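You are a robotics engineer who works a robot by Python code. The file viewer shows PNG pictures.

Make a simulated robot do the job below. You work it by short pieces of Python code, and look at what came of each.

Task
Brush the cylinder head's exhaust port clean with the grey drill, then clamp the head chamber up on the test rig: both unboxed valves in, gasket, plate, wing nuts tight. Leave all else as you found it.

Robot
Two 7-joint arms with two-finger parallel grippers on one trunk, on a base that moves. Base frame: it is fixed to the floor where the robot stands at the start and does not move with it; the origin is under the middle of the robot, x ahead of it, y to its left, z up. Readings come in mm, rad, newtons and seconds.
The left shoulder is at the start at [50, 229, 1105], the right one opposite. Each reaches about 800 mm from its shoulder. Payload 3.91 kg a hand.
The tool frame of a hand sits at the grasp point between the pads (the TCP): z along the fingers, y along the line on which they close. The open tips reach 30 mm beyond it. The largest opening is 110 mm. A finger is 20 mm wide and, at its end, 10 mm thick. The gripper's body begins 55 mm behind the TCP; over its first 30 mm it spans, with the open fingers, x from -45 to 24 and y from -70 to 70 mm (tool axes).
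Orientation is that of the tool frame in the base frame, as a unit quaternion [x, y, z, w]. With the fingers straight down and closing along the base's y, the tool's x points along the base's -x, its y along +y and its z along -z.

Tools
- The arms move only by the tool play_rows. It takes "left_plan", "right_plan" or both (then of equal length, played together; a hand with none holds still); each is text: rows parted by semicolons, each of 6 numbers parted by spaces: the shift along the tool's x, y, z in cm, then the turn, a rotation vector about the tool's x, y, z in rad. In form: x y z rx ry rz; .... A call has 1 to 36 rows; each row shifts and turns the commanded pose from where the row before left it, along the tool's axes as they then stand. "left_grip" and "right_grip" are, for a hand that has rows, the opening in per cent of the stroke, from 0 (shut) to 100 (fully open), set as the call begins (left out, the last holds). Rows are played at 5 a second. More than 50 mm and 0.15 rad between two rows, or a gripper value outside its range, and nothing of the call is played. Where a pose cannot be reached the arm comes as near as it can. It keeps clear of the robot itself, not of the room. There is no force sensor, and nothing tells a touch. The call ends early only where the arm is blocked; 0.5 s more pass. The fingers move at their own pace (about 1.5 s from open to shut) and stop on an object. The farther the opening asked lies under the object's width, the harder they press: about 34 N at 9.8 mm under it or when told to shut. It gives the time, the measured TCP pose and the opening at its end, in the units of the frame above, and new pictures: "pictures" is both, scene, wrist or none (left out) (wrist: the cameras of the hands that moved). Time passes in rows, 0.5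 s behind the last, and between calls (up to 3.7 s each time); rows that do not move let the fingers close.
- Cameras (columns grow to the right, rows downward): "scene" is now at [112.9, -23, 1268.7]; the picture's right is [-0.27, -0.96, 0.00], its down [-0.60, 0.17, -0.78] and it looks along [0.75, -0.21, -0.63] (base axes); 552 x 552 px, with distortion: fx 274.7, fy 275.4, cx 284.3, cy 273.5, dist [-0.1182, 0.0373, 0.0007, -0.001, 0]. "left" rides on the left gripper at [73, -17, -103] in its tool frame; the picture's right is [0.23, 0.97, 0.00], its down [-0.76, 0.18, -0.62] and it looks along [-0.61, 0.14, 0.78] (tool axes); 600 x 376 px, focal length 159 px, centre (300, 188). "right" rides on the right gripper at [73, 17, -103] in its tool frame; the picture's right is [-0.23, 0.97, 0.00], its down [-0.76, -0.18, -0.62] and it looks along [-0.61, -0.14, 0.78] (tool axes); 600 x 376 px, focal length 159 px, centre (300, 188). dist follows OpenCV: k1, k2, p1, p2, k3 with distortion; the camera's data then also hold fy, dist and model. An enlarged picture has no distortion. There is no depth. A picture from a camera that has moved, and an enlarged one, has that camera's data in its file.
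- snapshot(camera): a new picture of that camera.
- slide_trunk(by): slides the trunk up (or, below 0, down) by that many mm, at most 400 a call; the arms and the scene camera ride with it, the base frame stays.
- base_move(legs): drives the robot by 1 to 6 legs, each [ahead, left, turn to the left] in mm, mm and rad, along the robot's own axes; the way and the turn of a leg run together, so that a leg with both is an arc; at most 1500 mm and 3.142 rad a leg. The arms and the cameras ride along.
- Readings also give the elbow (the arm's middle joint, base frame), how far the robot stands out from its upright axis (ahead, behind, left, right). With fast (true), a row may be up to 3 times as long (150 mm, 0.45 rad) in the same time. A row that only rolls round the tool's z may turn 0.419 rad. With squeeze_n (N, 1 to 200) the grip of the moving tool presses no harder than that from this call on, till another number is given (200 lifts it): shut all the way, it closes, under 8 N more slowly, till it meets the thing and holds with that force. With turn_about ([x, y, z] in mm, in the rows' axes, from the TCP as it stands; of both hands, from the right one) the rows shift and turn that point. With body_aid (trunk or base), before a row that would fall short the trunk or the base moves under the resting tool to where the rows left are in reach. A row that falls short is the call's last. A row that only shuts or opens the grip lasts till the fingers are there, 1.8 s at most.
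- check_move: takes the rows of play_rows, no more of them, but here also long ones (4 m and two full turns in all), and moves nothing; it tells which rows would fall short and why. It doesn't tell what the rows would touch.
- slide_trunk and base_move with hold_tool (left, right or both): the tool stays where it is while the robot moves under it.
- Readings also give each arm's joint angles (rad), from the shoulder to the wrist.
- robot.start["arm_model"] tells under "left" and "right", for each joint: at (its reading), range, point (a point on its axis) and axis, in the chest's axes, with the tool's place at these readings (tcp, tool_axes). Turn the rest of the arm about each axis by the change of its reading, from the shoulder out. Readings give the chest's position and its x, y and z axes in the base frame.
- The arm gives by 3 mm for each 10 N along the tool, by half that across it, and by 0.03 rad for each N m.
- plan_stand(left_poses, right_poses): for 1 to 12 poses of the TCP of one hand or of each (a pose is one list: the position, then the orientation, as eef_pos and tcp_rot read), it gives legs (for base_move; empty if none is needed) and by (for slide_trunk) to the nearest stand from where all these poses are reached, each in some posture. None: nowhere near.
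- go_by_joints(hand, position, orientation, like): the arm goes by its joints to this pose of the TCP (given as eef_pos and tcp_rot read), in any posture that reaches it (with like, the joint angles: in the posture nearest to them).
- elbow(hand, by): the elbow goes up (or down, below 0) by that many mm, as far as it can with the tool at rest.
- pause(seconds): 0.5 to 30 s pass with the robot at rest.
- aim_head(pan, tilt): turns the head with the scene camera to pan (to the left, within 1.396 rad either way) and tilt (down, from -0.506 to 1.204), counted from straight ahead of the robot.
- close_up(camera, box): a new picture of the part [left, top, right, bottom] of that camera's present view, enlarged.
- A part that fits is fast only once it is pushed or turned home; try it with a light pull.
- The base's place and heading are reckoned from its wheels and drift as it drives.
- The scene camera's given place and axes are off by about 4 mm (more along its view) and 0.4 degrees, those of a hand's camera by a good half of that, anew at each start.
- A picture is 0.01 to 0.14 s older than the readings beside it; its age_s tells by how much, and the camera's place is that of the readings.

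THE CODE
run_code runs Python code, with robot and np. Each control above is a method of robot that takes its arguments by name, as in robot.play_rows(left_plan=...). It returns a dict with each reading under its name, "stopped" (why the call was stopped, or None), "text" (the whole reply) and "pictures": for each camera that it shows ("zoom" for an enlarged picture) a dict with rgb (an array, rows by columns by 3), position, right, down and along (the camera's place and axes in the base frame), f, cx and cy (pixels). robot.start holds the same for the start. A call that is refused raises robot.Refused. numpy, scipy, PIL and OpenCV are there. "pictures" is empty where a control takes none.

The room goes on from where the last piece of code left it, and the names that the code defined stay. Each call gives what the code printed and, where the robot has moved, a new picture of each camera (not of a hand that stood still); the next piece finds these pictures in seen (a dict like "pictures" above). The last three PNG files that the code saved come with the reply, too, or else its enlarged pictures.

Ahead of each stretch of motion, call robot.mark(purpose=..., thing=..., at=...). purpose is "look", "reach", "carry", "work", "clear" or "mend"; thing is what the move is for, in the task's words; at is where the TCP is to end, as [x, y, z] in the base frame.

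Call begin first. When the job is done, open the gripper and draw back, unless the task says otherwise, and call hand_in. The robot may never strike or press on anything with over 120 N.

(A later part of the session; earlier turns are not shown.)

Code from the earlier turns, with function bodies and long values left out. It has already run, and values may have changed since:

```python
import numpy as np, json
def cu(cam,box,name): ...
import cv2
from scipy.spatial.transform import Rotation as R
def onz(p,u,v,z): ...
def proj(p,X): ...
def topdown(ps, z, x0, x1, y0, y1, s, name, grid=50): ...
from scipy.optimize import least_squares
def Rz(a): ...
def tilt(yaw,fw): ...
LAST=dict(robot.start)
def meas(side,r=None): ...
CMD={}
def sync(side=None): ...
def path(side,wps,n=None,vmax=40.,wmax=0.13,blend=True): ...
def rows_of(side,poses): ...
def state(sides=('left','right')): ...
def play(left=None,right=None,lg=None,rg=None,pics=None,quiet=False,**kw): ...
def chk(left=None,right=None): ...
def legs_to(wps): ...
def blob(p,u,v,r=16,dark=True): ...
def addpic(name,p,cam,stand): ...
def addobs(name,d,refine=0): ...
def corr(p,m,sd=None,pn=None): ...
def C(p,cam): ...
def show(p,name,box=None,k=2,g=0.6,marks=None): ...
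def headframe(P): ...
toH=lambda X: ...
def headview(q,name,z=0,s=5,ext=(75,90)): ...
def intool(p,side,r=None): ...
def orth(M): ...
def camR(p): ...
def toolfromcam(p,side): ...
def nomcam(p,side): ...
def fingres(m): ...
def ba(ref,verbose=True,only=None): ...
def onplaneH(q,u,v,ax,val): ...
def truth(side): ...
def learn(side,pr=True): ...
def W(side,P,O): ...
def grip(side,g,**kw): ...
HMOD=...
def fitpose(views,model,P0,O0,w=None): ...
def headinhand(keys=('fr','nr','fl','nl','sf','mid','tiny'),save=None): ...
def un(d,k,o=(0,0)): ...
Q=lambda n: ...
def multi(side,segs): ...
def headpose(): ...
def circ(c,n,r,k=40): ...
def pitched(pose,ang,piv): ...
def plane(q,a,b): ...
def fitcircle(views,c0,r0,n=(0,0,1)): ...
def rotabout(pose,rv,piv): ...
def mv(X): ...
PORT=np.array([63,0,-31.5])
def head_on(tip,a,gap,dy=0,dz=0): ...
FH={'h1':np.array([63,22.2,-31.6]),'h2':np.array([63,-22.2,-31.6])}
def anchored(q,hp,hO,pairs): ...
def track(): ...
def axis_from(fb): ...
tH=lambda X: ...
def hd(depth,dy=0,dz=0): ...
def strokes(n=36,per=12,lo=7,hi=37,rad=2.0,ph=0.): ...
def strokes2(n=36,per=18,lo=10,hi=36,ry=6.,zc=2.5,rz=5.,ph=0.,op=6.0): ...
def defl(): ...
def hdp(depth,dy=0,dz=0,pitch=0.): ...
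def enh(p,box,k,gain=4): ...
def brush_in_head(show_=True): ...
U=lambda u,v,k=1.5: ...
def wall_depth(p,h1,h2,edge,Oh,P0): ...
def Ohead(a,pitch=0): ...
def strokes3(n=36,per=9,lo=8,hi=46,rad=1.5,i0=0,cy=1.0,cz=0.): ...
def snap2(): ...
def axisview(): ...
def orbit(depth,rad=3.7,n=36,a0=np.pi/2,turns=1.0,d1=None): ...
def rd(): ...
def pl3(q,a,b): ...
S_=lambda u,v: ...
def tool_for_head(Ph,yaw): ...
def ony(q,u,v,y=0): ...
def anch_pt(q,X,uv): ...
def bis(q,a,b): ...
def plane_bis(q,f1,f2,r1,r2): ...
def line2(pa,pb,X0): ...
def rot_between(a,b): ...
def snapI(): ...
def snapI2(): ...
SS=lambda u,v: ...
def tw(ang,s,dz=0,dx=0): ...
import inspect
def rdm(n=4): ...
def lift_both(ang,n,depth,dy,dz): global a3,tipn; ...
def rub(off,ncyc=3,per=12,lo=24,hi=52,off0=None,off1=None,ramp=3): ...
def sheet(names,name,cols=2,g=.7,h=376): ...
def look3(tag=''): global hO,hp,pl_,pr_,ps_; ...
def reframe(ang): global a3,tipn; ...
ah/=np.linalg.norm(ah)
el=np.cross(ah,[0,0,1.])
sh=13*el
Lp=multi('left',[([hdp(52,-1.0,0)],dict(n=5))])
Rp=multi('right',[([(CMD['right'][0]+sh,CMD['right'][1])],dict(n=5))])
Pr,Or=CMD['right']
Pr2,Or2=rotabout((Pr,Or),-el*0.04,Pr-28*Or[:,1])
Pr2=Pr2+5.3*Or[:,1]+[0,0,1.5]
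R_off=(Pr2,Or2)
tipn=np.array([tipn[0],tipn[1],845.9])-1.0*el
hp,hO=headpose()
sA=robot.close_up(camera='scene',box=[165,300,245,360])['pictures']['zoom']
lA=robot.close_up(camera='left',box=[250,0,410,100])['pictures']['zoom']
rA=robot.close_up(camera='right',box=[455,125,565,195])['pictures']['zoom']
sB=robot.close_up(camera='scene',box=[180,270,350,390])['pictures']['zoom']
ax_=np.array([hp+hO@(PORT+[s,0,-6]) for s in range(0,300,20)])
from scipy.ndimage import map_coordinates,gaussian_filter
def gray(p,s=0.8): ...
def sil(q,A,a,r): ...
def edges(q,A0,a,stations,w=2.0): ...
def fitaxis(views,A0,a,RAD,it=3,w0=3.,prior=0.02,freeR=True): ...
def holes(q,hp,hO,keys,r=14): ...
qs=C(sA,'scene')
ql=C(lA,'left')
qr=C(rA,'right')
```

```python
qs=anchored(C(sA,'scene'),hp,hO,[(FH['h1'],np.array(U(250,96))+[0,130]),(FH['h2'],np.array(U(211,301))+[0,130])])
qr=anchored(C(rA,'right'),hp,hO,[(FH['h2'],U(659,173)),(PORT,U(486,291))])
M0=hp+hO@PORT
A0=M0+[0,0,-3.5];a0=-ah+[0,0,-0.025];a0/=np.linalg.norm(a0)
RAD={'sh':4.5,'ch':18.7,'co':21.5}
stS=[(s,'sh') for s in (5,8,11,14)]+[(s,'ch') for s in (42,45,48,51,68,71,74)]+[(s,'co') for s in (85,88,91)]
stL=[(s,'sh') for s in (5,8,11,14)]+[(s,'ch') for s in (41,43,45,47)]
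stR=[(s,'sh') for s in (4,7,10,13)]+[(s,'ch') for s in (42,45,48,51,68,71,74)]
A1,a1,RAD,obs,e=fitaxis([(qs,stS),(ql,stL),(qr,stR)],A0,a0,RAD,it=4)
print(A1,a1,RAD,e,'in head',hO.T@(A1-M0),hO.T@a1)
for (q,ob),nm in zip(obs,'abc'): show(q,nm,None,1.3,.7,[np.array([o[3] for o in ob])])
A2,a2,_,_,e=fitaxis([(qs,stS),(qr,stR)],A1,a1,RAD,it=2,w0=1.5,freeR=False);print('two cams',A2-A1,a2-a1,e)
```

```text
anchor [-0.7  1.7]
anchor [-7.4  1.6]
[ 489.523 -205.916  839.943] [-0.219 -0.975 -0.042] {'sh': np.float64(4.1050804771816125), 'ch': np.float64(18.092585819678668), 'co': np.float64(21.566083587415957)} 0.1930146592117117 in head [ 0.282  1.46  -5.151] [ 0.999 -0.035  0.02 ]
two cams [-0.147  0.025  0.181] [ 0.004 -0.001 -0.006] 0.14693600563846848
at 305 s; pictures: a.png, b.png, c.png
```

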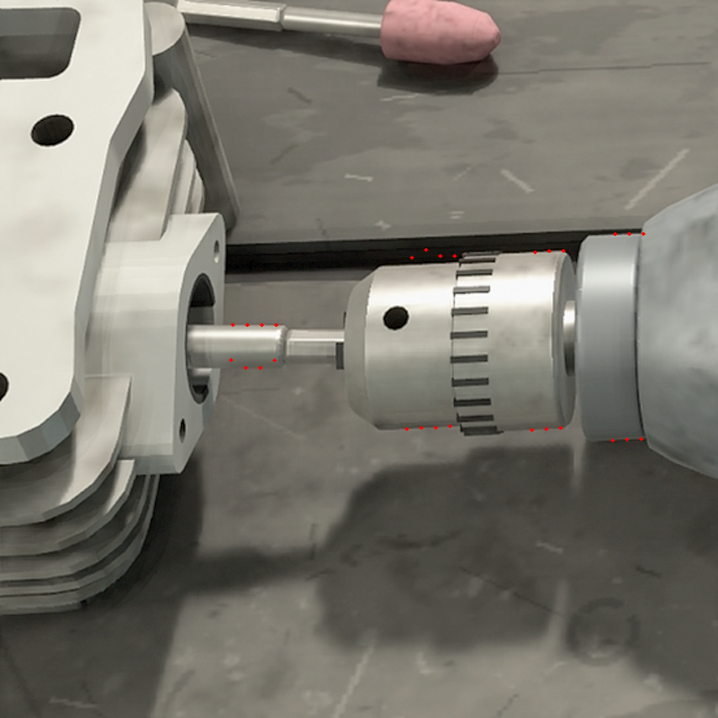

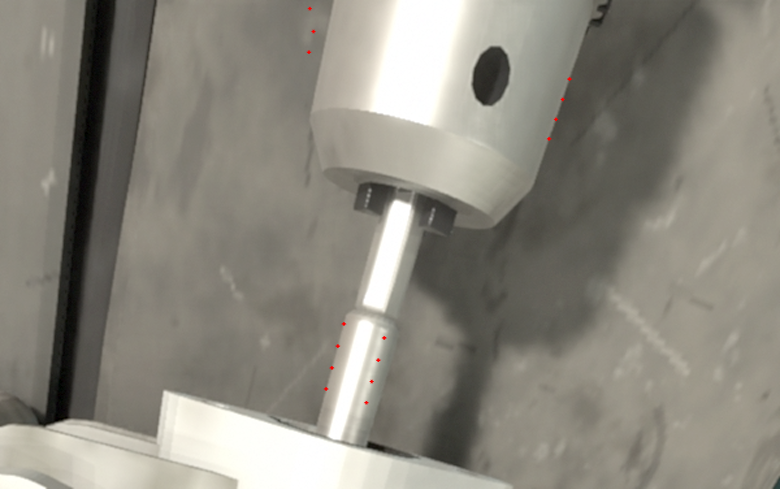

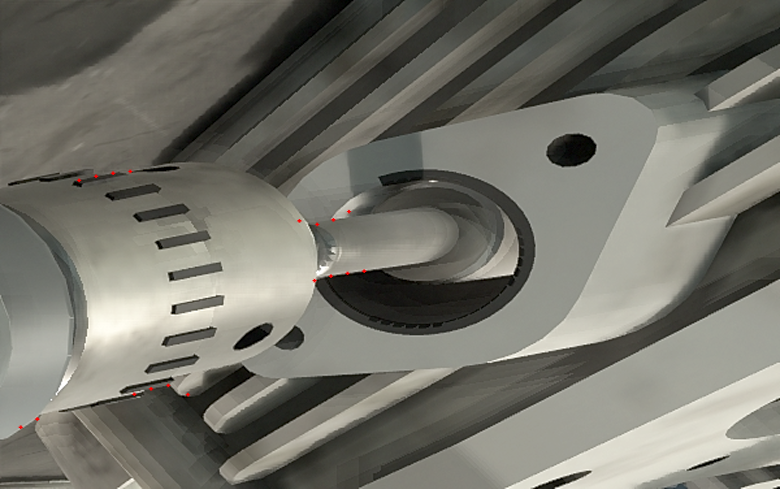

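```python
RAD={'sh':4.5,'cf':16.9,'cr':18.2,'co':21.5}
stS=[(s,'sh') for s in (5,8,11,14)]+[(s,'cf') for s in (42,44,46,48)]+[(s,'cr') for s in (66,69,72,74)]+[(s,'co') for s in (85,88,91)]
stL=[(s,'sh') for s in (5,8,11,14)]+[(s,'cf') for s in (41,43,45,47)]
stR=[(s,'sh') for s in (-2,1,4,7)]+[(s,'cf') for s in (40,42,46,48)]+[(s,'cr') for s in (62,65,68)]
A1,a1,RAD,obs,e=fitaxis([(qs,stS),(ql,stL),(qr,stR)],A1-0.6*el,a1,RAD,it=4,w0=1.4)
print(A1,a1,RAD,e,'in head',hO.T@(A1-M0),hO.T@a1)
for (q,ob),nm in zip(obs,'abc'): show(q,nm,None,1.3,.7,[np.array([o[3] for o in ob])])
A2,a2,_,_,e=fitaxis([(qs,stS),(qr,stR)],A1,a1,RAD,it=2,w0=1.2,freeR=False);print('two cams',A2-A1,a2-a1,e)
```

```text
[ 488.004 -205.668  841.577] [-0.19  -0.978 -0.083] {'sh': np.float64(4.435638826355452), 'cf': np.float64(17.77191784448268), 'cr': np.float64(18.63763420664555), 'co': np.float64(21.71134280186302)} 0.10394978909673713 in head [ 0.216 -0.078 -3.516] [ 1.    -0.006 -0.02 ]
two cams [ 0.062 -0.009 -0.042] [ 0.003 -0.    -0.005] 0.11230953278852966
at 305 s; pictures: a.png, b.png, c.png
```

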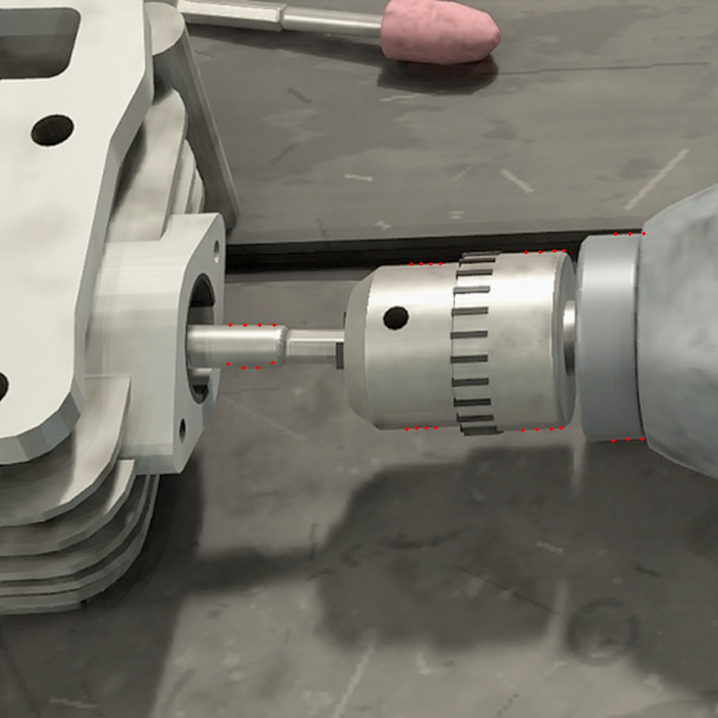

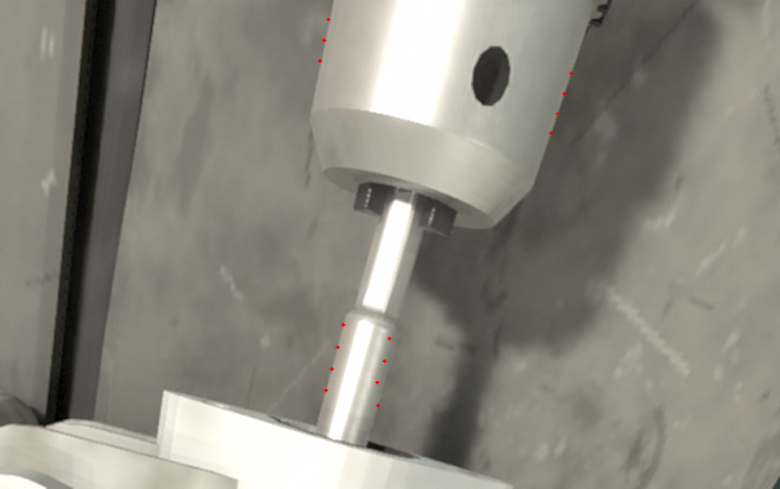

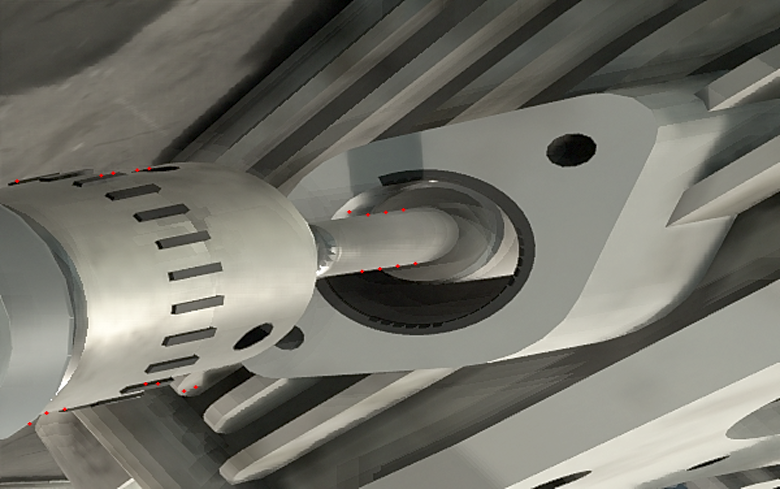

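```python
piv=hp+hO@np.array([45,0,-78.3]);ey_=hO[:,1]
Pc,Oc=CMD['left']
lev=rotabout((Pc+[0,0,2.5],Oc),-ey_*0.060,piv)
print('levelled head would be',(R.from_rotvec(-ey_*0.060).as_matrix()@hO).round(3)[2],lev[0])
Gd=np.array([479.5,-249.7,0])-105*ah-3*el+[0,0,836.5];Od=tilt(np.arctan2(ah[1],ah[0])-0.02,-0.2)
up=(lev[0]+[0,0,38],lev[1]);pre=W('left',Gd-Od[:,2]*78,Od);gd=W('left',Gd,Od)
robot.mark(purpose='carry',thing='cylinder head: stand it on the bench for brushing',at=list(lev[0]))
play(left=multi('left',[([lev],dict(n=3))]))
hp,hO=headpose();print(hp,hO.round(3)[2])
robot.mark(purpose='reach',thing='grey drill (body)',at=list(Gd))
ps=multi('left',[([lev],dict(n=2)),([up],dict(n=3))])
play(left=ps,lg=90,quiet=True)
ps=multi('left',[([(up[0]-ah*60+[0,0,3],up[1]),pre,gd],dict(vmax=30))]);chk(left=ps)
play(left=ps,lg=100)
look3();lB=cu('left',[170,40,430,240],'c')
```

```text
levelled head would be [-0.003  0.001  1.   ] [ 497.991 -142.024  889.268]
left pos [ 500.1 -144.9  892.9] dP [ 2.1 -2.9  3.6] dR [0.004 0.008 0.003] w 91.9 q [ 1.4   1.1  -1.48  2.13 -1.64  1.52 -0.45]
[ 499.543 -143.621  881.751] [-0.004 -0.009  1.   ]
every row is in reach
left pos [ 452.8 -351.5  838. ] dP [-1.   2.2  0.7] dR [ 0.003  0.002 -0.002] w 109.8 q [ 1.32  0.49 -1.54  1.91 -1.79  1.37 -0.08]
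at 311 s; pictures: scene, left, a.png, b.png, c.png
```

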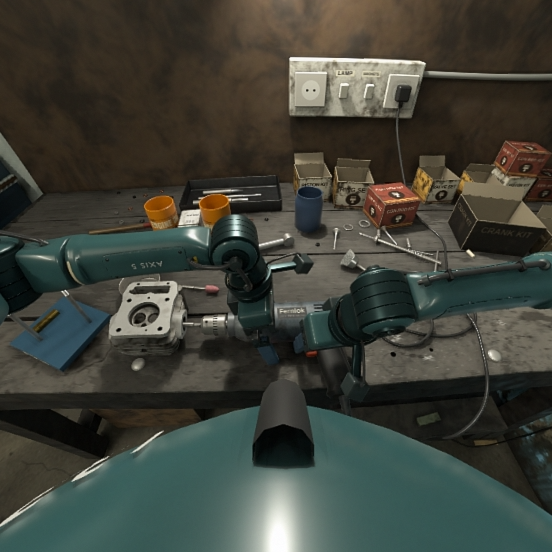

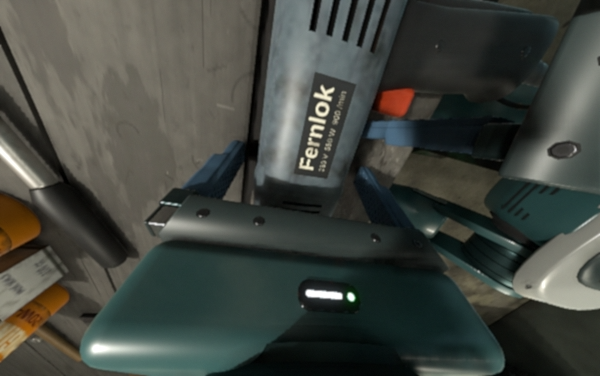

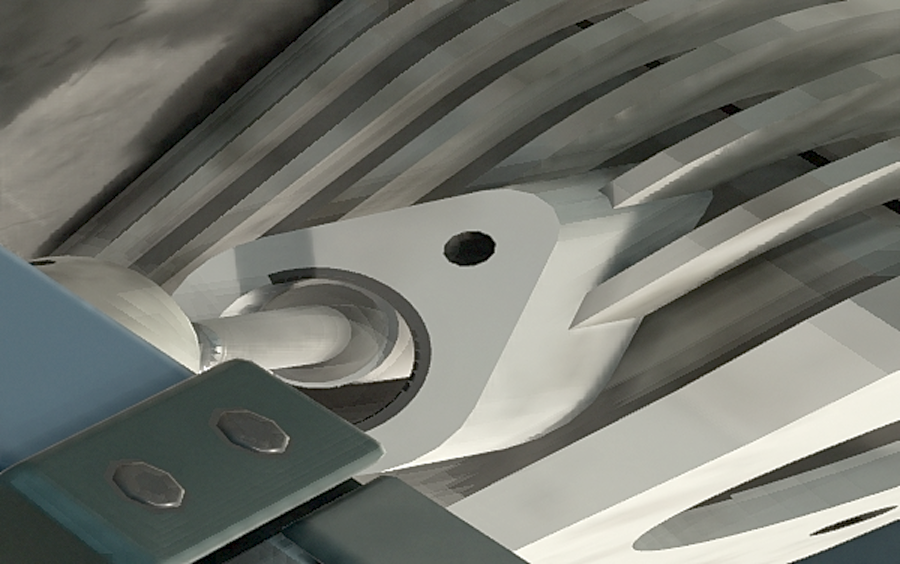

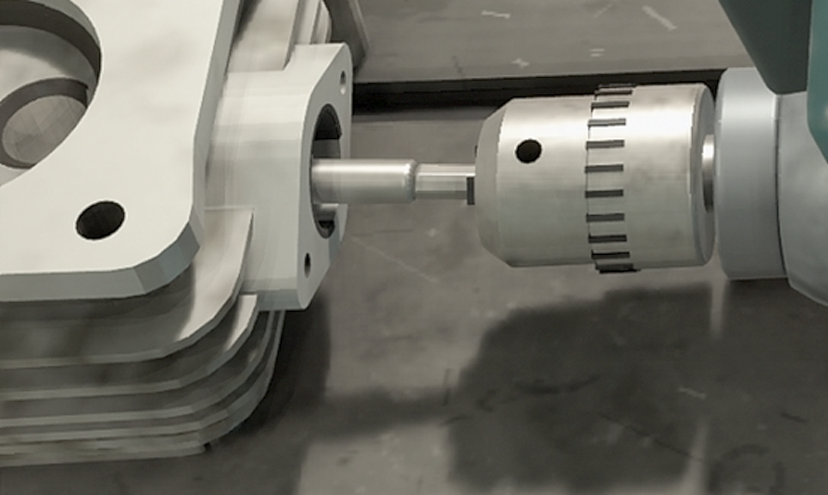

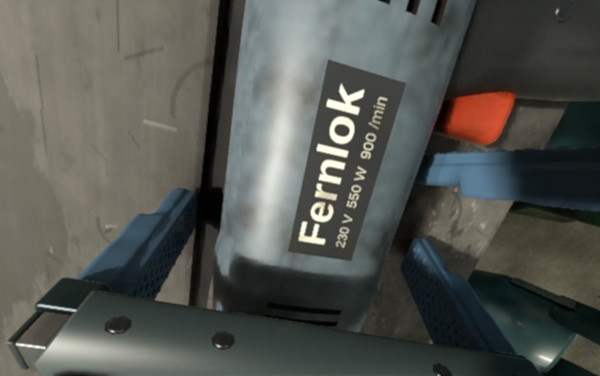

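```python
sH=robot.close_up(camera='scene',box=[100,272,200,362])['pictures']['zoom'];q=C(sH,'scene')
hp0=np.array([499.5,-143.3,878.5]);hO0=Rz(np.arctan2(-ah[1],-ah[0]))
pts={k:np.array(HMOD[k],float) for k in HMOD};pts.update(FH)
show(q,'a',None,1.5,.8,[np.array([hp0+hO0@X for X in pts.values()])])
ql=C(lB,'left')
A=np.array([479.5,-249.7,0])-3*el+[0,0,836.5]
show(ql,'b',None,1.5,.7,[np.array([X for s in range(100,200,10) for X in sil(ql,A-s*ah,ah,35)])])
```

```text
at 311 s; pictures: a.png, b.png
```

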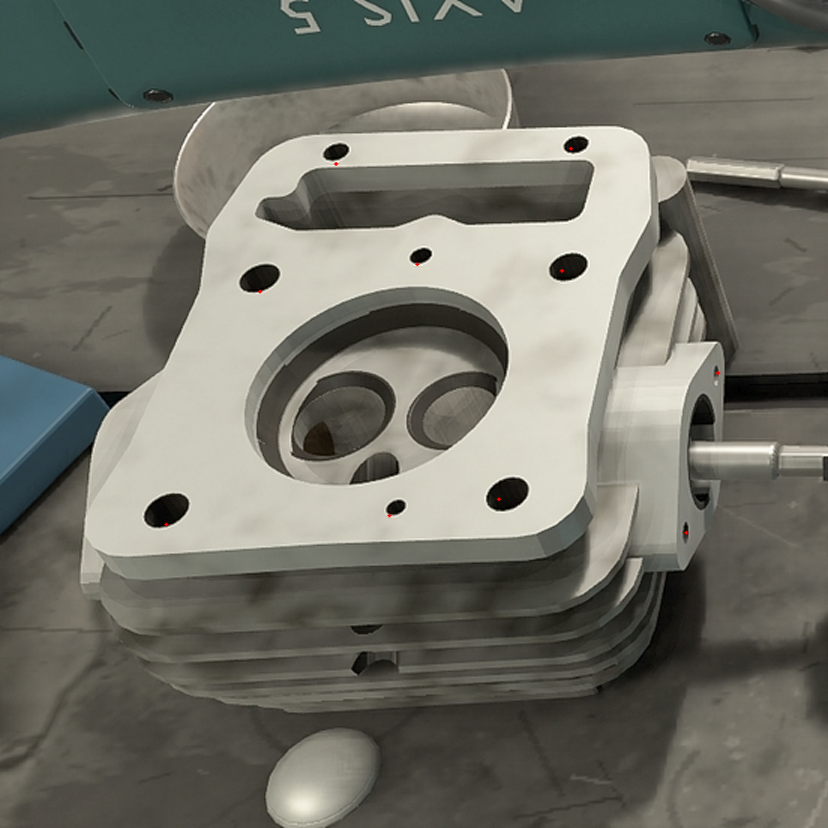

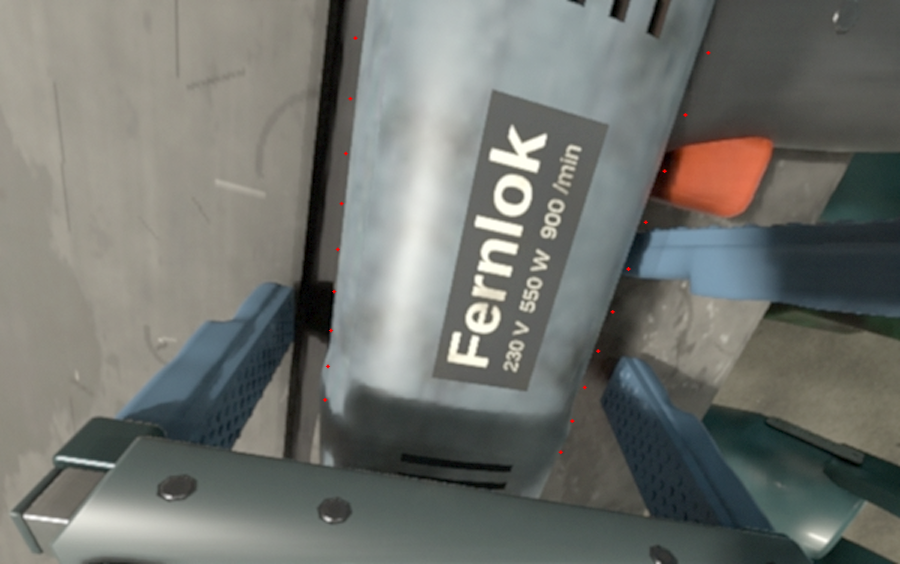

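```python
d={'sn':(336,152),'sf':(575,144),'nl':(260,278),'fl':(568,267),'mid':(421,255),'nr':(166,511),'fr':(507,494),'tiny':(396,507)}
d={k:np.array(blob(sH,*U(*v),17)[:2]) for k,v in d.items()};d['h1']=np.array(U(716,374));d['h2']=np.array(U(685,534))
rH=robot.close_up(camera='right',box=[470,115,590,190])['pictures']['zoom'];qr=C(rH,'right')
P_,O_,e=fitpose([(q,d)],pts,hp0,hO0);print(P_,O_.round(3),e)
show(q,'a',None,1.5,.8,[np.array([P_+O_@X for X in pts.values()]),np.array([P_+O_@np.array([x,y,-78.3]) for x in (-45,0,45) for y in (-40,0)]),circ([454.3,-108.2,800],[0,0,1],11,12)])
rF=robot.close_up(camera='right',box=[470,70,600,170])['pictures']['zoom'];show(rF,'b',None,1.5,.45)
```

```text
[ 500.358 -144.688  880.158] [[-0.18   0.984 -0.009]
 [-0.982 -0.18  -0.062]
 [-0.063 -0.003  0.998]] 0.325839020037093
at 311 s; pictures: a.png, b.png
```

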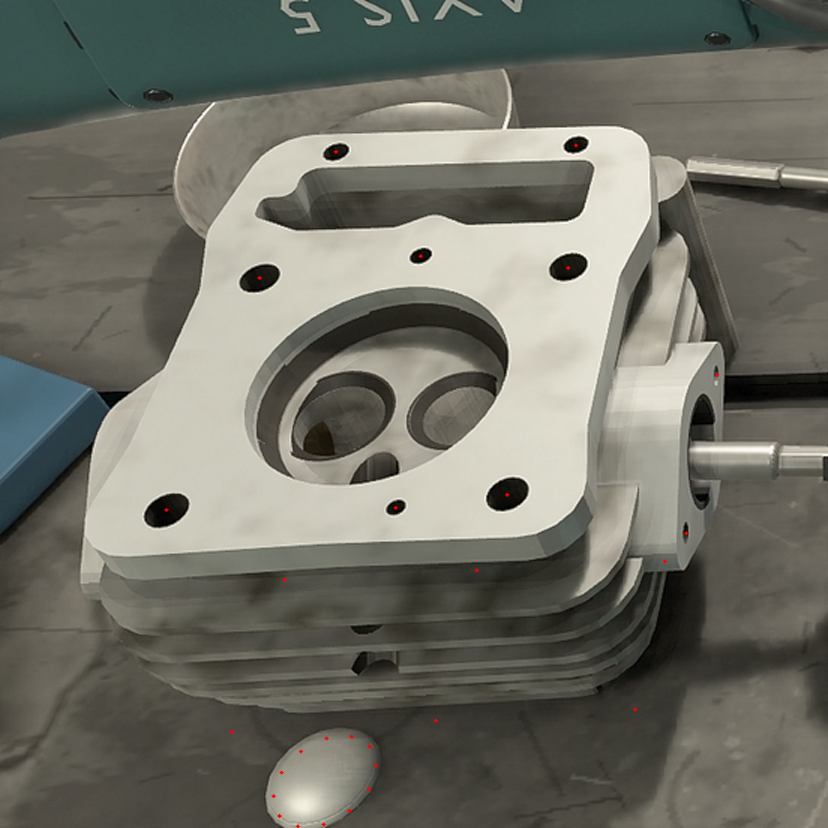

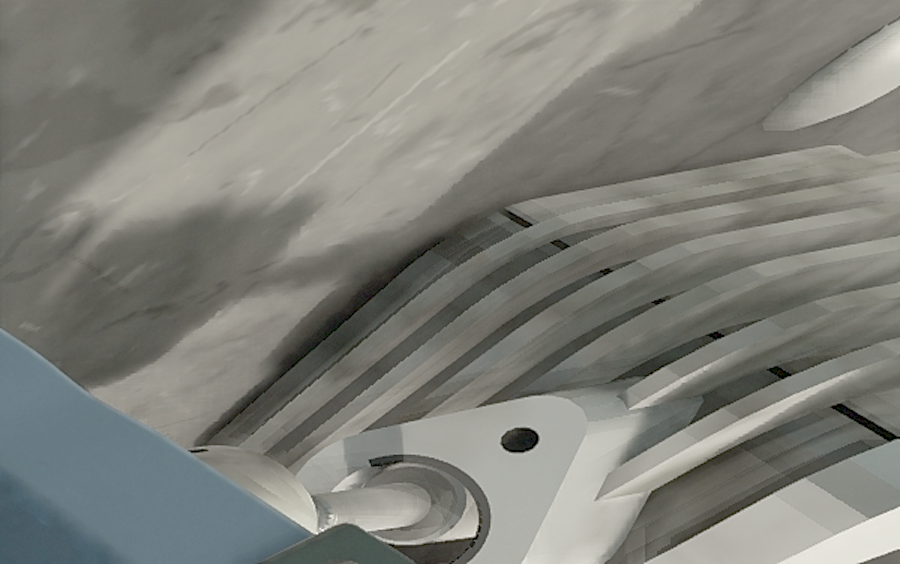

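```python
HB=(P_.copy(),O_.copy());M0=P_+O_@PORT;pin=-O_[:,0]
PIV=np.array([479.5,-249.7,0])-225*ah-5*el+[0,0,801.]
robot.mark(purpose='work',thing='grey drill: guide the brush in the exhaust port',at=list(Gd+[0,0,5]))
g0=(CMD['left'][0]+0.6*el,CMD['left'][1])
play(left=[g0],lg=0,quiet=True)
g1=rotabout(g0,el*0.027,PIV);g1=(g1[0]+[0,0,1.2],g1[1])
play(left=multi('left',[([g1],dict(n=3))]))
def look2(save=True):
    global sA,rA
    sA=robot.close_up(camera='scene',box=[165,296,245,356])['pictures']['zoom']
    rA=robot.close_up(camera='right',box=[455,125,565,195])['pictures']['zoom']
    if save:
        mk=[np.array([HB[0]+HB[1]@X for X in FH.values()]),np.array([M0-s*pin for s in range(0,100,10)])]
        show(C(sA,'scene'),'a',[0,130,552,430],1.5,.7,mk);show(C(rA,'right'),'b',None,1.5,.7,mk)
look2()
```

```text
left pos [ 456.6 -352.6  838.9] dP [ 2.4  2.2 -2.8] dR [-0.009 -0.001  0.   ] w 71.3 q [ 1.32  0.48 -1.54  1.9  -1.79  1.39 -0.08]
at 313 s; pictures: scene, left, a.png, b.png
```

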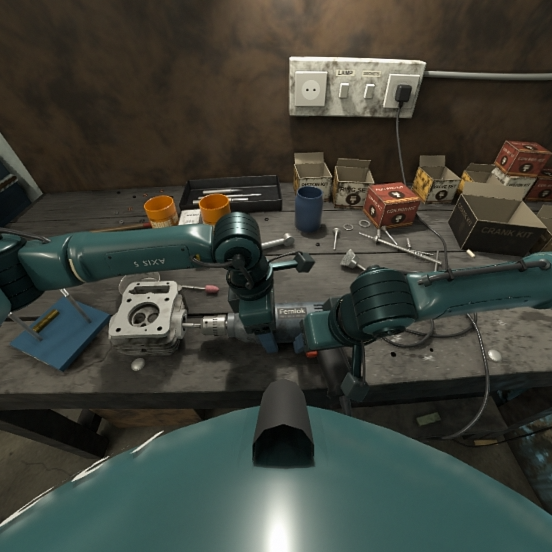

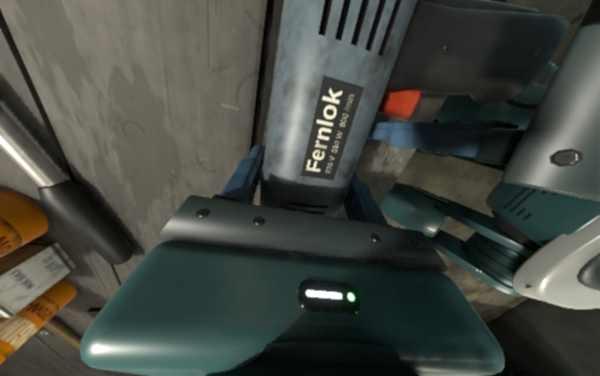

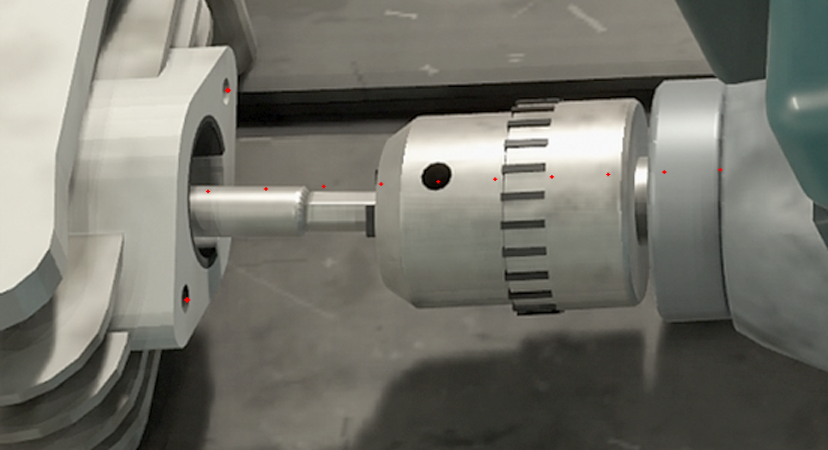

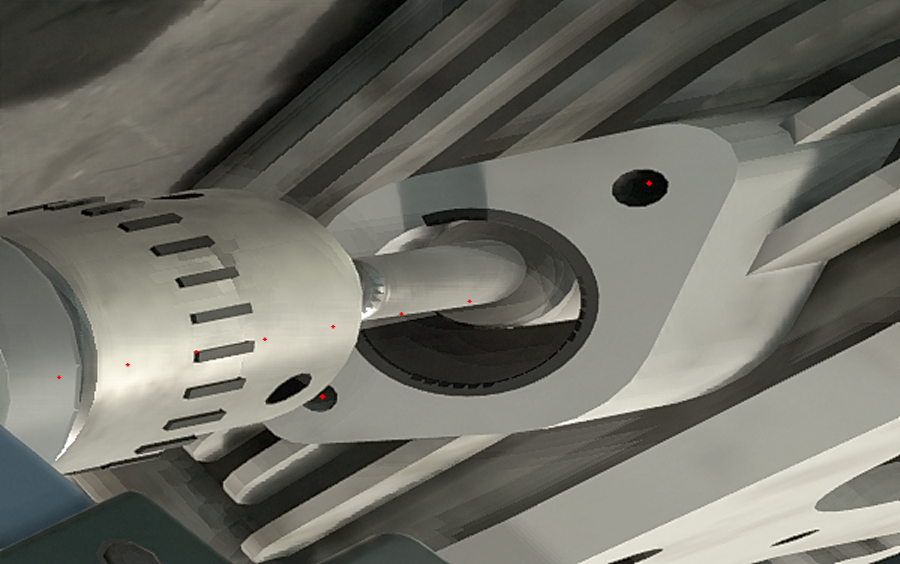

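```python
def cams2():
    hp,hO=HB
    qs=C(sA,'scene');qr=C(rA,'right')
    ds=np.mean([np.array(blob(sA,*proj(qs,hp+hO@FH['h2']),12)[:2])-proj(qs,hp+hO@FH['h2'])],0)
    dr=np.array(blob(rA,*(proj(qr,hp+hO@FH['h2'])+[-5,2]),30)[:2])-proj(qr,hp+hO@FH['h2'])
    for q,d in ((qs,ds),(qr,dr)): q['cx']+=d[0];q['cy']+=d[1]
    return qs,qr,ds.round(1),dr.round(1)
def offs(q,A,a,st,sides=(0,1),w=3.5):
    """median shift (mm, along the silhouette normal 0) of the outline"""
    best=None;g=gray(q);sc=[]
    v=A-np.array(q['position']);n=np.cross(a,v);n/=np.linalg.norm(n)
    ts=np.arange(-w,w,.05)
    for t in ts:
        tot=0
        for s,key in st:
            c=A+s*a+t*n
            for sg in sides:
                ui=proj(q,sil(q,c,a,RAD[key]-.35)[sg]);uo=proj(q,sil(q,c,a,RAD[key]+.35)[sg])
                x=map_coordinates(g,[[ui[1],uo[1]],[ui[0],uo[0]]],order=1,mode='nearest');tot+=abs(x[0]-x[1])
        sc.append(tot)
    return ts[int(np.argmax(sc))],n
def where(guess=(0,0),s0=0,slope=(0,0),save=True,w=3.5):
    qs,qr,ds,dr=cams2();ey,ez=HB[1][:,1],HB[1][:,2];a=-pin+slope[0]*ey+slope[1]*ez;a/=np.linalg.norm(a);res={};mk={0:[],1:[]}
    for nm,ss,sr,sc in (('shaft',[(s+s0,'sh') for s in (6,9,12)],[(s+s0,'sh') for s in (-2,1,4)],5+s0),('chuck',[(s+s0,'cf') for s in (42,45,48)]+[(s+s0,'cr') for s in (68,72)],[(s+s0,'cf') for s in (40,42,46,48)]+[(s+s0,'cr') for s in (63,66)],50+s0)):
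        A=M0+guess[0]*ey+guess[1]*ez
        t1,n1=offs(qs,A,a,ss,w=w);t2,n2=offs(qr,A,a,sr,w=w)
        x=np.linalg.solve([[n1@ey,n1@ez],[n2@ey,n2@ez]],[t1,t2]);Ax=A+x[0]*ey+x[1]*ez
        res[nm]=(HB[1].T@(Ax+sc*a-M0)).round(1)
        for i,(q,st) in enumerate(((qs,ss),(qr,sr))): mk[i]+=[X for s,k in st for X in sil(q,Ax+s*a,a,RAD[k])]
    if save: show(qs,'a',[0,130,552,430],1.5,.7,[np.array(mk[0])]);show(qr,'b',None,1.5,.7,[np.array(mk[1])])
    print(res,'anch',ds,dr);return res
where((-1.5,-4.5),-1)
```

```text
{'shaft': array([ 4. , -3.1, -3.3]), 'chuck': array([49. , -3.4, -5.9])} anch [-1.1 -1.4] [-5.9  3.2]
at 313 s; pictures: a.png, b.png
```

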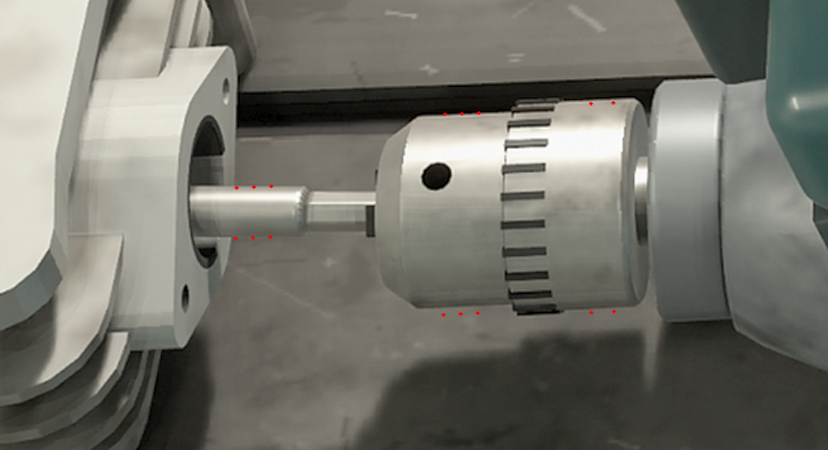

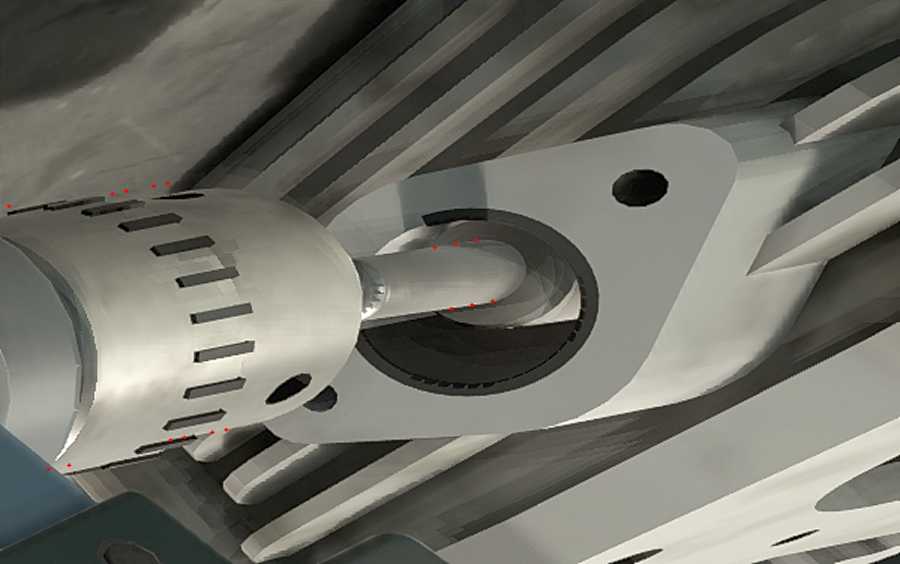

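```python
RAD.update(cf=17.15,cr=18.0);where((-3,-4.5),-1,save=False);print(defl())
g2=(g1[0]+[0,0,5.0]+1.0*el,g1[1])
play(left=multi('left',[([g2],dict(n=3))]));print(defl())
look2(False);where((-1.5,-1),-1,w=5)
```

```text
{'shaft': array([ 4. , -3.1, -3.3]), 'chuck': array([49. , -3.1, -5.3])} anch [-1.1 -1.4] [-5.9  3.2]
(array([ 3.8,  1.3, -2.6]), array([-0.009, -0.   ,  0.002]))
left pos [ 456.1 -353.5  841.8] dP [ 0.9  1.5 -4.9] dR [ 0.002 -0.008  0.002] w 71.3 q [ 1.33  0.48 -1.54  1.9  -1.79  1.4  -0.07]
(array([ 2.9,  1.3, -4.6]), array([ 0.   , -0.006,  0.003]))
{'shaft': array([ 4. , -0.3, -1.1]), 'chuck': array([49. , -0.7, -2.4])} anch [ 2.5 -0.7] [2.5 9.4]
at 314 s; pictures: scene, left, a.png, b.png
```

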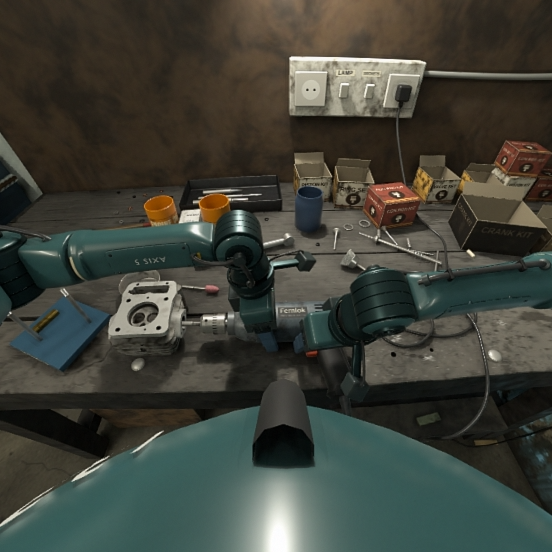

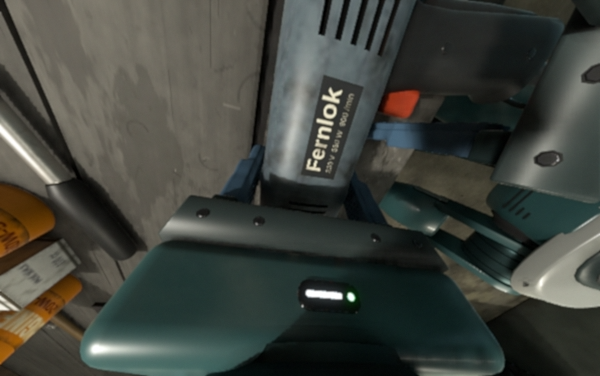

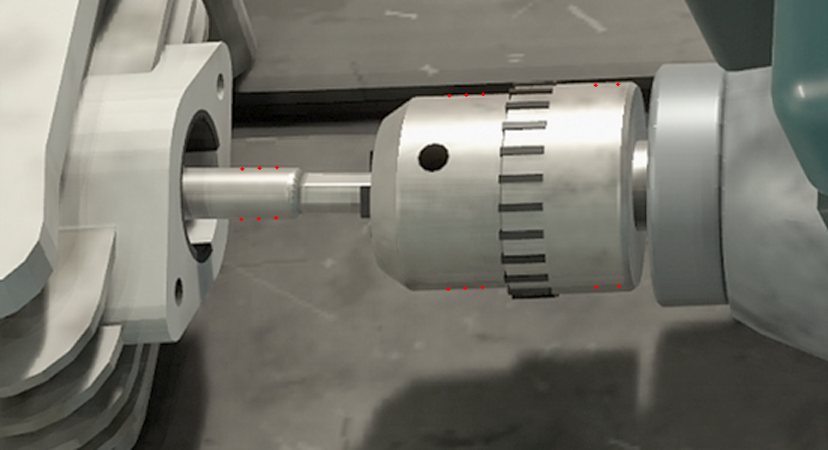

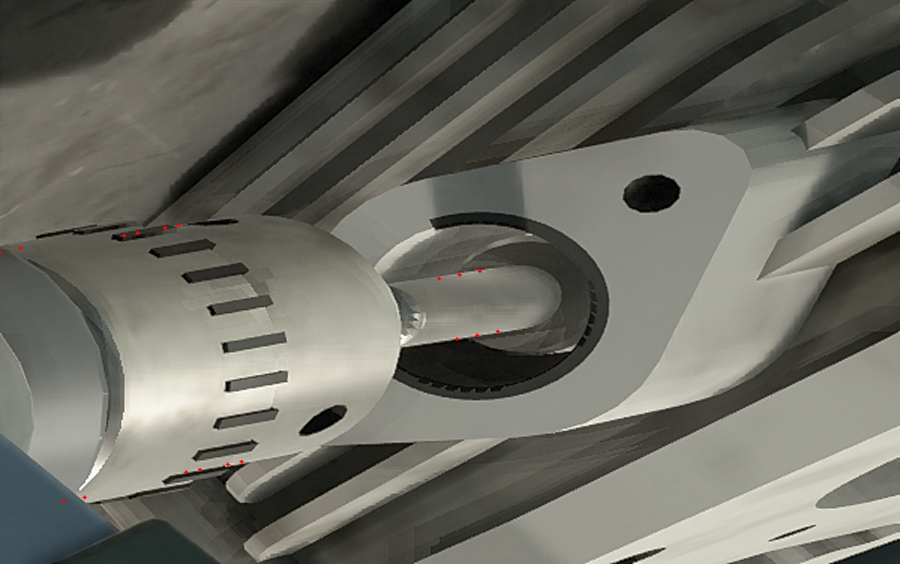

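```python
state();print(truth('right')[0]-CMD['right'][0],rdm(2));print(LAST['text'])
rF=cu('right',[200,90,420,230],'a');lB2=cu('left',[170,40,430,240],'b')
sB=robot.close_up(camera='scene',box=[180,270,350,390])['pictures']['zoom'];show(sB,'c',None,1.5,.7)
```

```text
left pos [ 456.1 -353.5  841.8] dP [ 0.9  1.5 -4.9] dR [ 0.002 -0.008  0.002] w 71.3 q [ 1.33  0.48 -1.54  1.9  -1.79  1.4  -0.07]
right pos [ 389.6 -435.1  842.8] dP [-1.5 -0.2  0.6] dR [-0.001  0.006 -0.002] w 69.3 q [ 1.38  0.68 -1.7   2.3   0.96 -1.3   1.51]
[ 1.013  1.722 -0.197] [ 0.     0.005 -0.002]
clock: 314.3
left_eef_pos: [456.1, -353.5, 841.8]
left_tcp_rot: [-0.63, 0.772, -0.054, -0.062]
left_gripper_width: 71.3
left_joint angles: [1.333, 0.475, -1.538, 1.902, -1.787, 1.401, -0.073]
left_elbow: [482.2, -21.6, 1037.2]
right_eef_pos: [389.6, -435.1, 842.8]
right_tcp_rot: [0.038, 0.982, 0.068, 0.173]
right_gripper_width: 69.3
right_joint angles: [1.379, 0.675, -1.702, 2.302, 0.956, -1.304, 1.51]
right_elbow: [249.3, -745.7, 1051.5]
left joints allow a turn about the tool's z of: [2.967, -3.142]
trunk travel left (down, up): [-322.0, 181.0]
robot x, y, heading: [74.0, -272.8, -0.273]
stands out: [451.0, 295.0, 408.0, 469.0]
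chest position: [71.2, -273.2, 1102.0]
chest axes: [[0.9624, -0.2717, -0.0011], [0.2717, 0.9624, -0.0001], [0.0011, -0.0002, 1.0]]
head pan, tilt: [0.002, 0.799]
at 314 s; pictures: a.png, b.png, c.png
```

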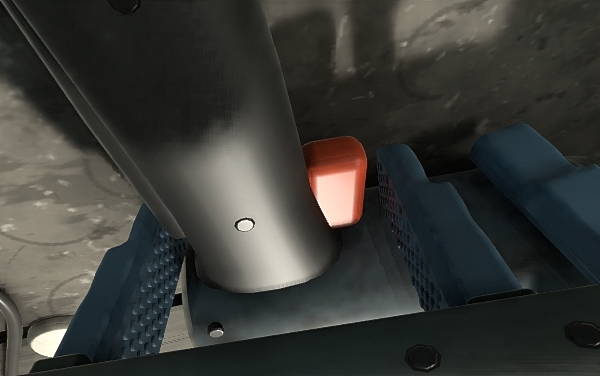

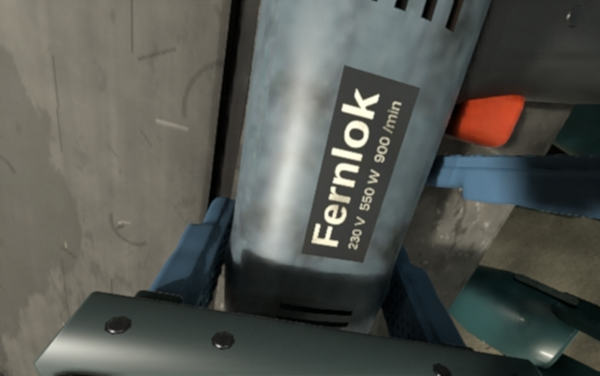

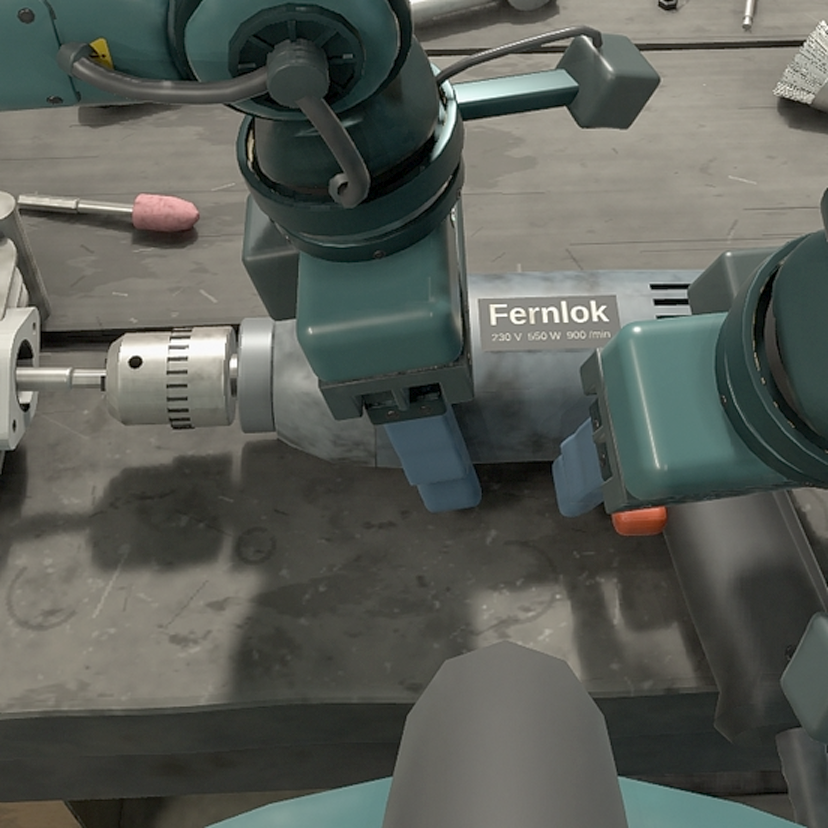

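```python
def headfit(save=None,box=[100,268,200,358]):
    global HB,M0,pin
    z=robot.close_up(camera='scene',box=box)['pictures']['zoom'];q=C(z,'scene');P,O=HB
    for it in range(2):
        d={}
        for k,X in pts.items():
            if k=='h1': continue
            try:
                b=blob(z,*proj(q,P+O@X),17 if k in('nl','fl','nr','fr') else 12)
                if 3<b[2]<30: d[k]=np.array(b[:2])
            except Exception as e: pass
        if it==0: d={k:v for k,v in d.items() if k in('nl','fl','nr','fr','h2')}
        P,O,e=fitpose([(q,d)],pts,P,O)
    print('head',P.round(1),'yaw %.3f pitch %.3f roll %.3f'%(np.arctan2(O[1,0],O[0,0]),-O[2,0],O[2,1]),'rms %.2f'%e,len(d))
    HB=(P,O);M0=P+O@PORT;pin=-O[:,0]
    if save: show(q,save,None,1.5,.8,[np.array([P+O@X for X in pts.values()])])
headfit('c');where((-.5,-1.5),-1)
```

```text
head [ 497.4 -145.3  884.9] yaw -1.747 pitch 0.030 roll -0.028 rms 1.29 9
{'shaft': array([ 4. , -0.6, -2.7]), 'chuck': array([49. , -3.2, -3.1])} anch [2.4 0.2] [-10.9  -2.4]
at 314 s; pictures: c.png, a.png, b.png
```

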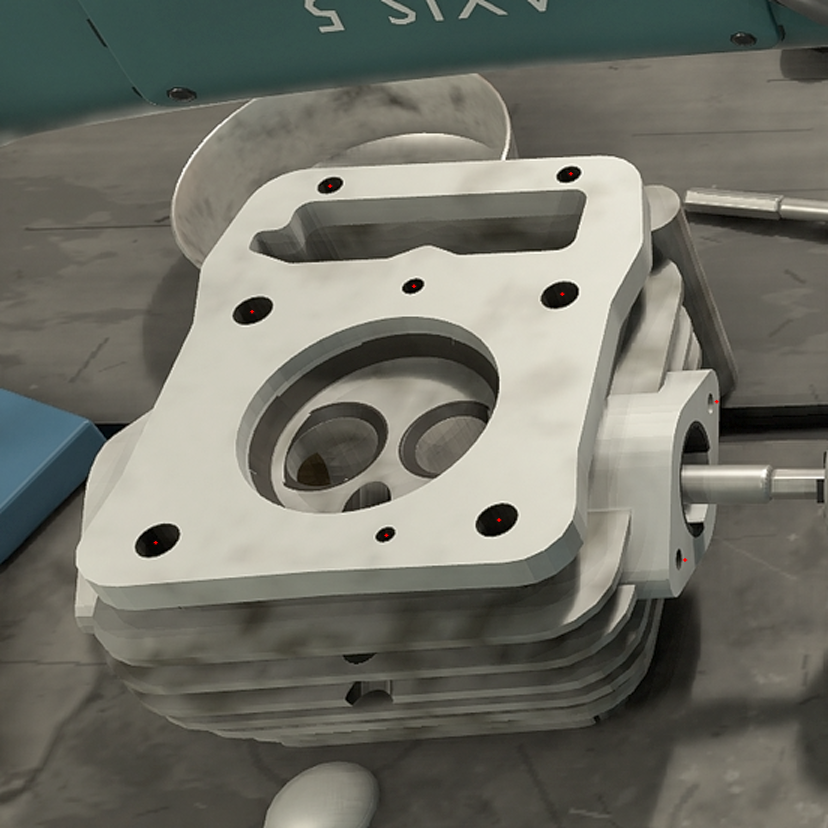

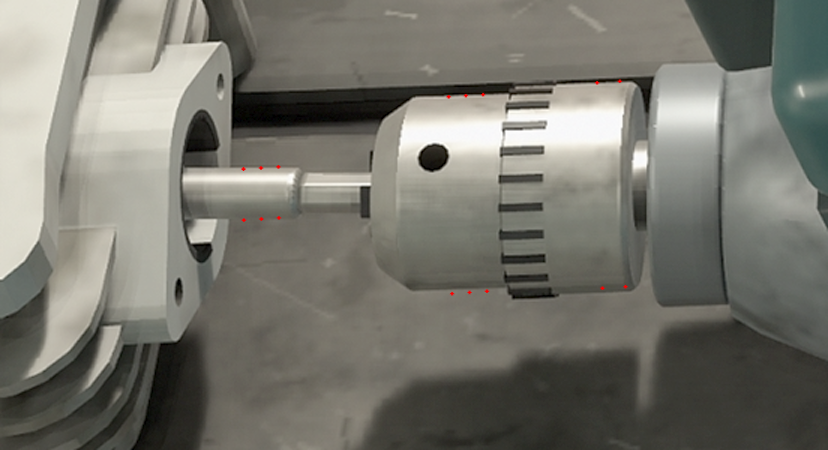

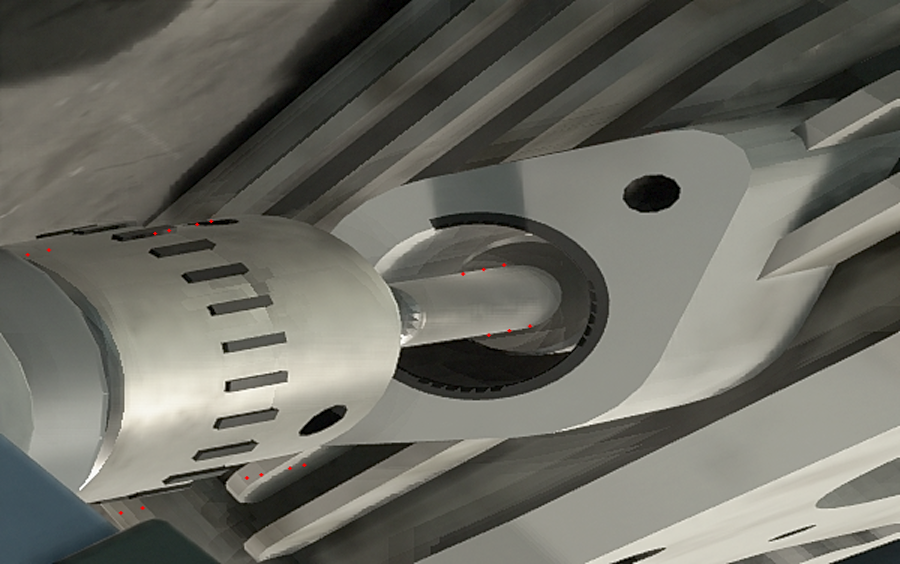

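```python
HB=(P_.copy(),O_.copy());M0=P_+O_@PORT;pin=-O_[:,0]
def tmatch(p,T,c,r=25):
    g=gray(p).astype(np.float32);h,w=T.shape;x0=int(max(0,c[0]-w//2-r));y0=int(max(0,c[1]-h//2-r))
    m=cv2.matchTemplate(g[y0:y0+h+2*r,x0:x0+w+2*r],T,cv2.TM_CCOEFF_NORMED);j,i=np.unravel_index(m.argmax(),m.shape)
    sp=lambda a,b,c_:0.5*(a-c_)/(a-2*b+c_) if (a-2*b+c_)<0 else 0
    dx=sp(*m[j,i-1:i+2]) if 0<i<m.shape[1]-1 else 0;dy=sp(*m[j-1:j+2,i]) if 0<j<m.shape[0]-1 else 0
    return np.array([x0+i+w//2+dx,y0+j+h//2+dy]),float(m.max())
def mkT(p,uv,h):
    c=np.round(uv).astype(int);return gray(p).astype(np.float32)[c[1]-h:c[1]+h+1,c[0]-h:c[0]+h+1].copy(),np.array(uv)-c
TA={'s1':mkT(sA,np.array(U(220,85))+[0,130],20),'s2':mkT(sA,np.array(U(179,292))+[0,130],20),'r2':mkT(rA,U(651,193),40)}
def cams2():
    hp,hO=HB;qs=C(sA,'scene');qr=C(rA,'right');out=[]
    for q,p,ks in ((qs,sA,(('s1','h1'),('s2','h2'))),(qr,rA,(('r2','h2'),))):
        d=[]
        for t,k in ks:
            u=proj(q,hp+hO@FH[k]);m,sc=tmatch(p,TA[t][0],u);d.append(m+TA[t][1]-u)
        d=np.mean(d,0);q['cx']+=d[0];q['cy']+=d[1];out.append(d.round(1))
    return qs,qr,*out
where((-.5,-1.5),-1,slope=(-0.01,0.03))
qs,qr,_,_=cams2();print((proj(qr,M0)+.5)*1.5)
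```

```text
{'shaft': array([ 4. , -2.3,  0.1]), 'chuck': array([49. , -2.8, -1.2])} anch [-5.1 -4.2] [2.4 9.3]
[472.055 312.036]
at 314 s; pictures: a.png, b.png
```

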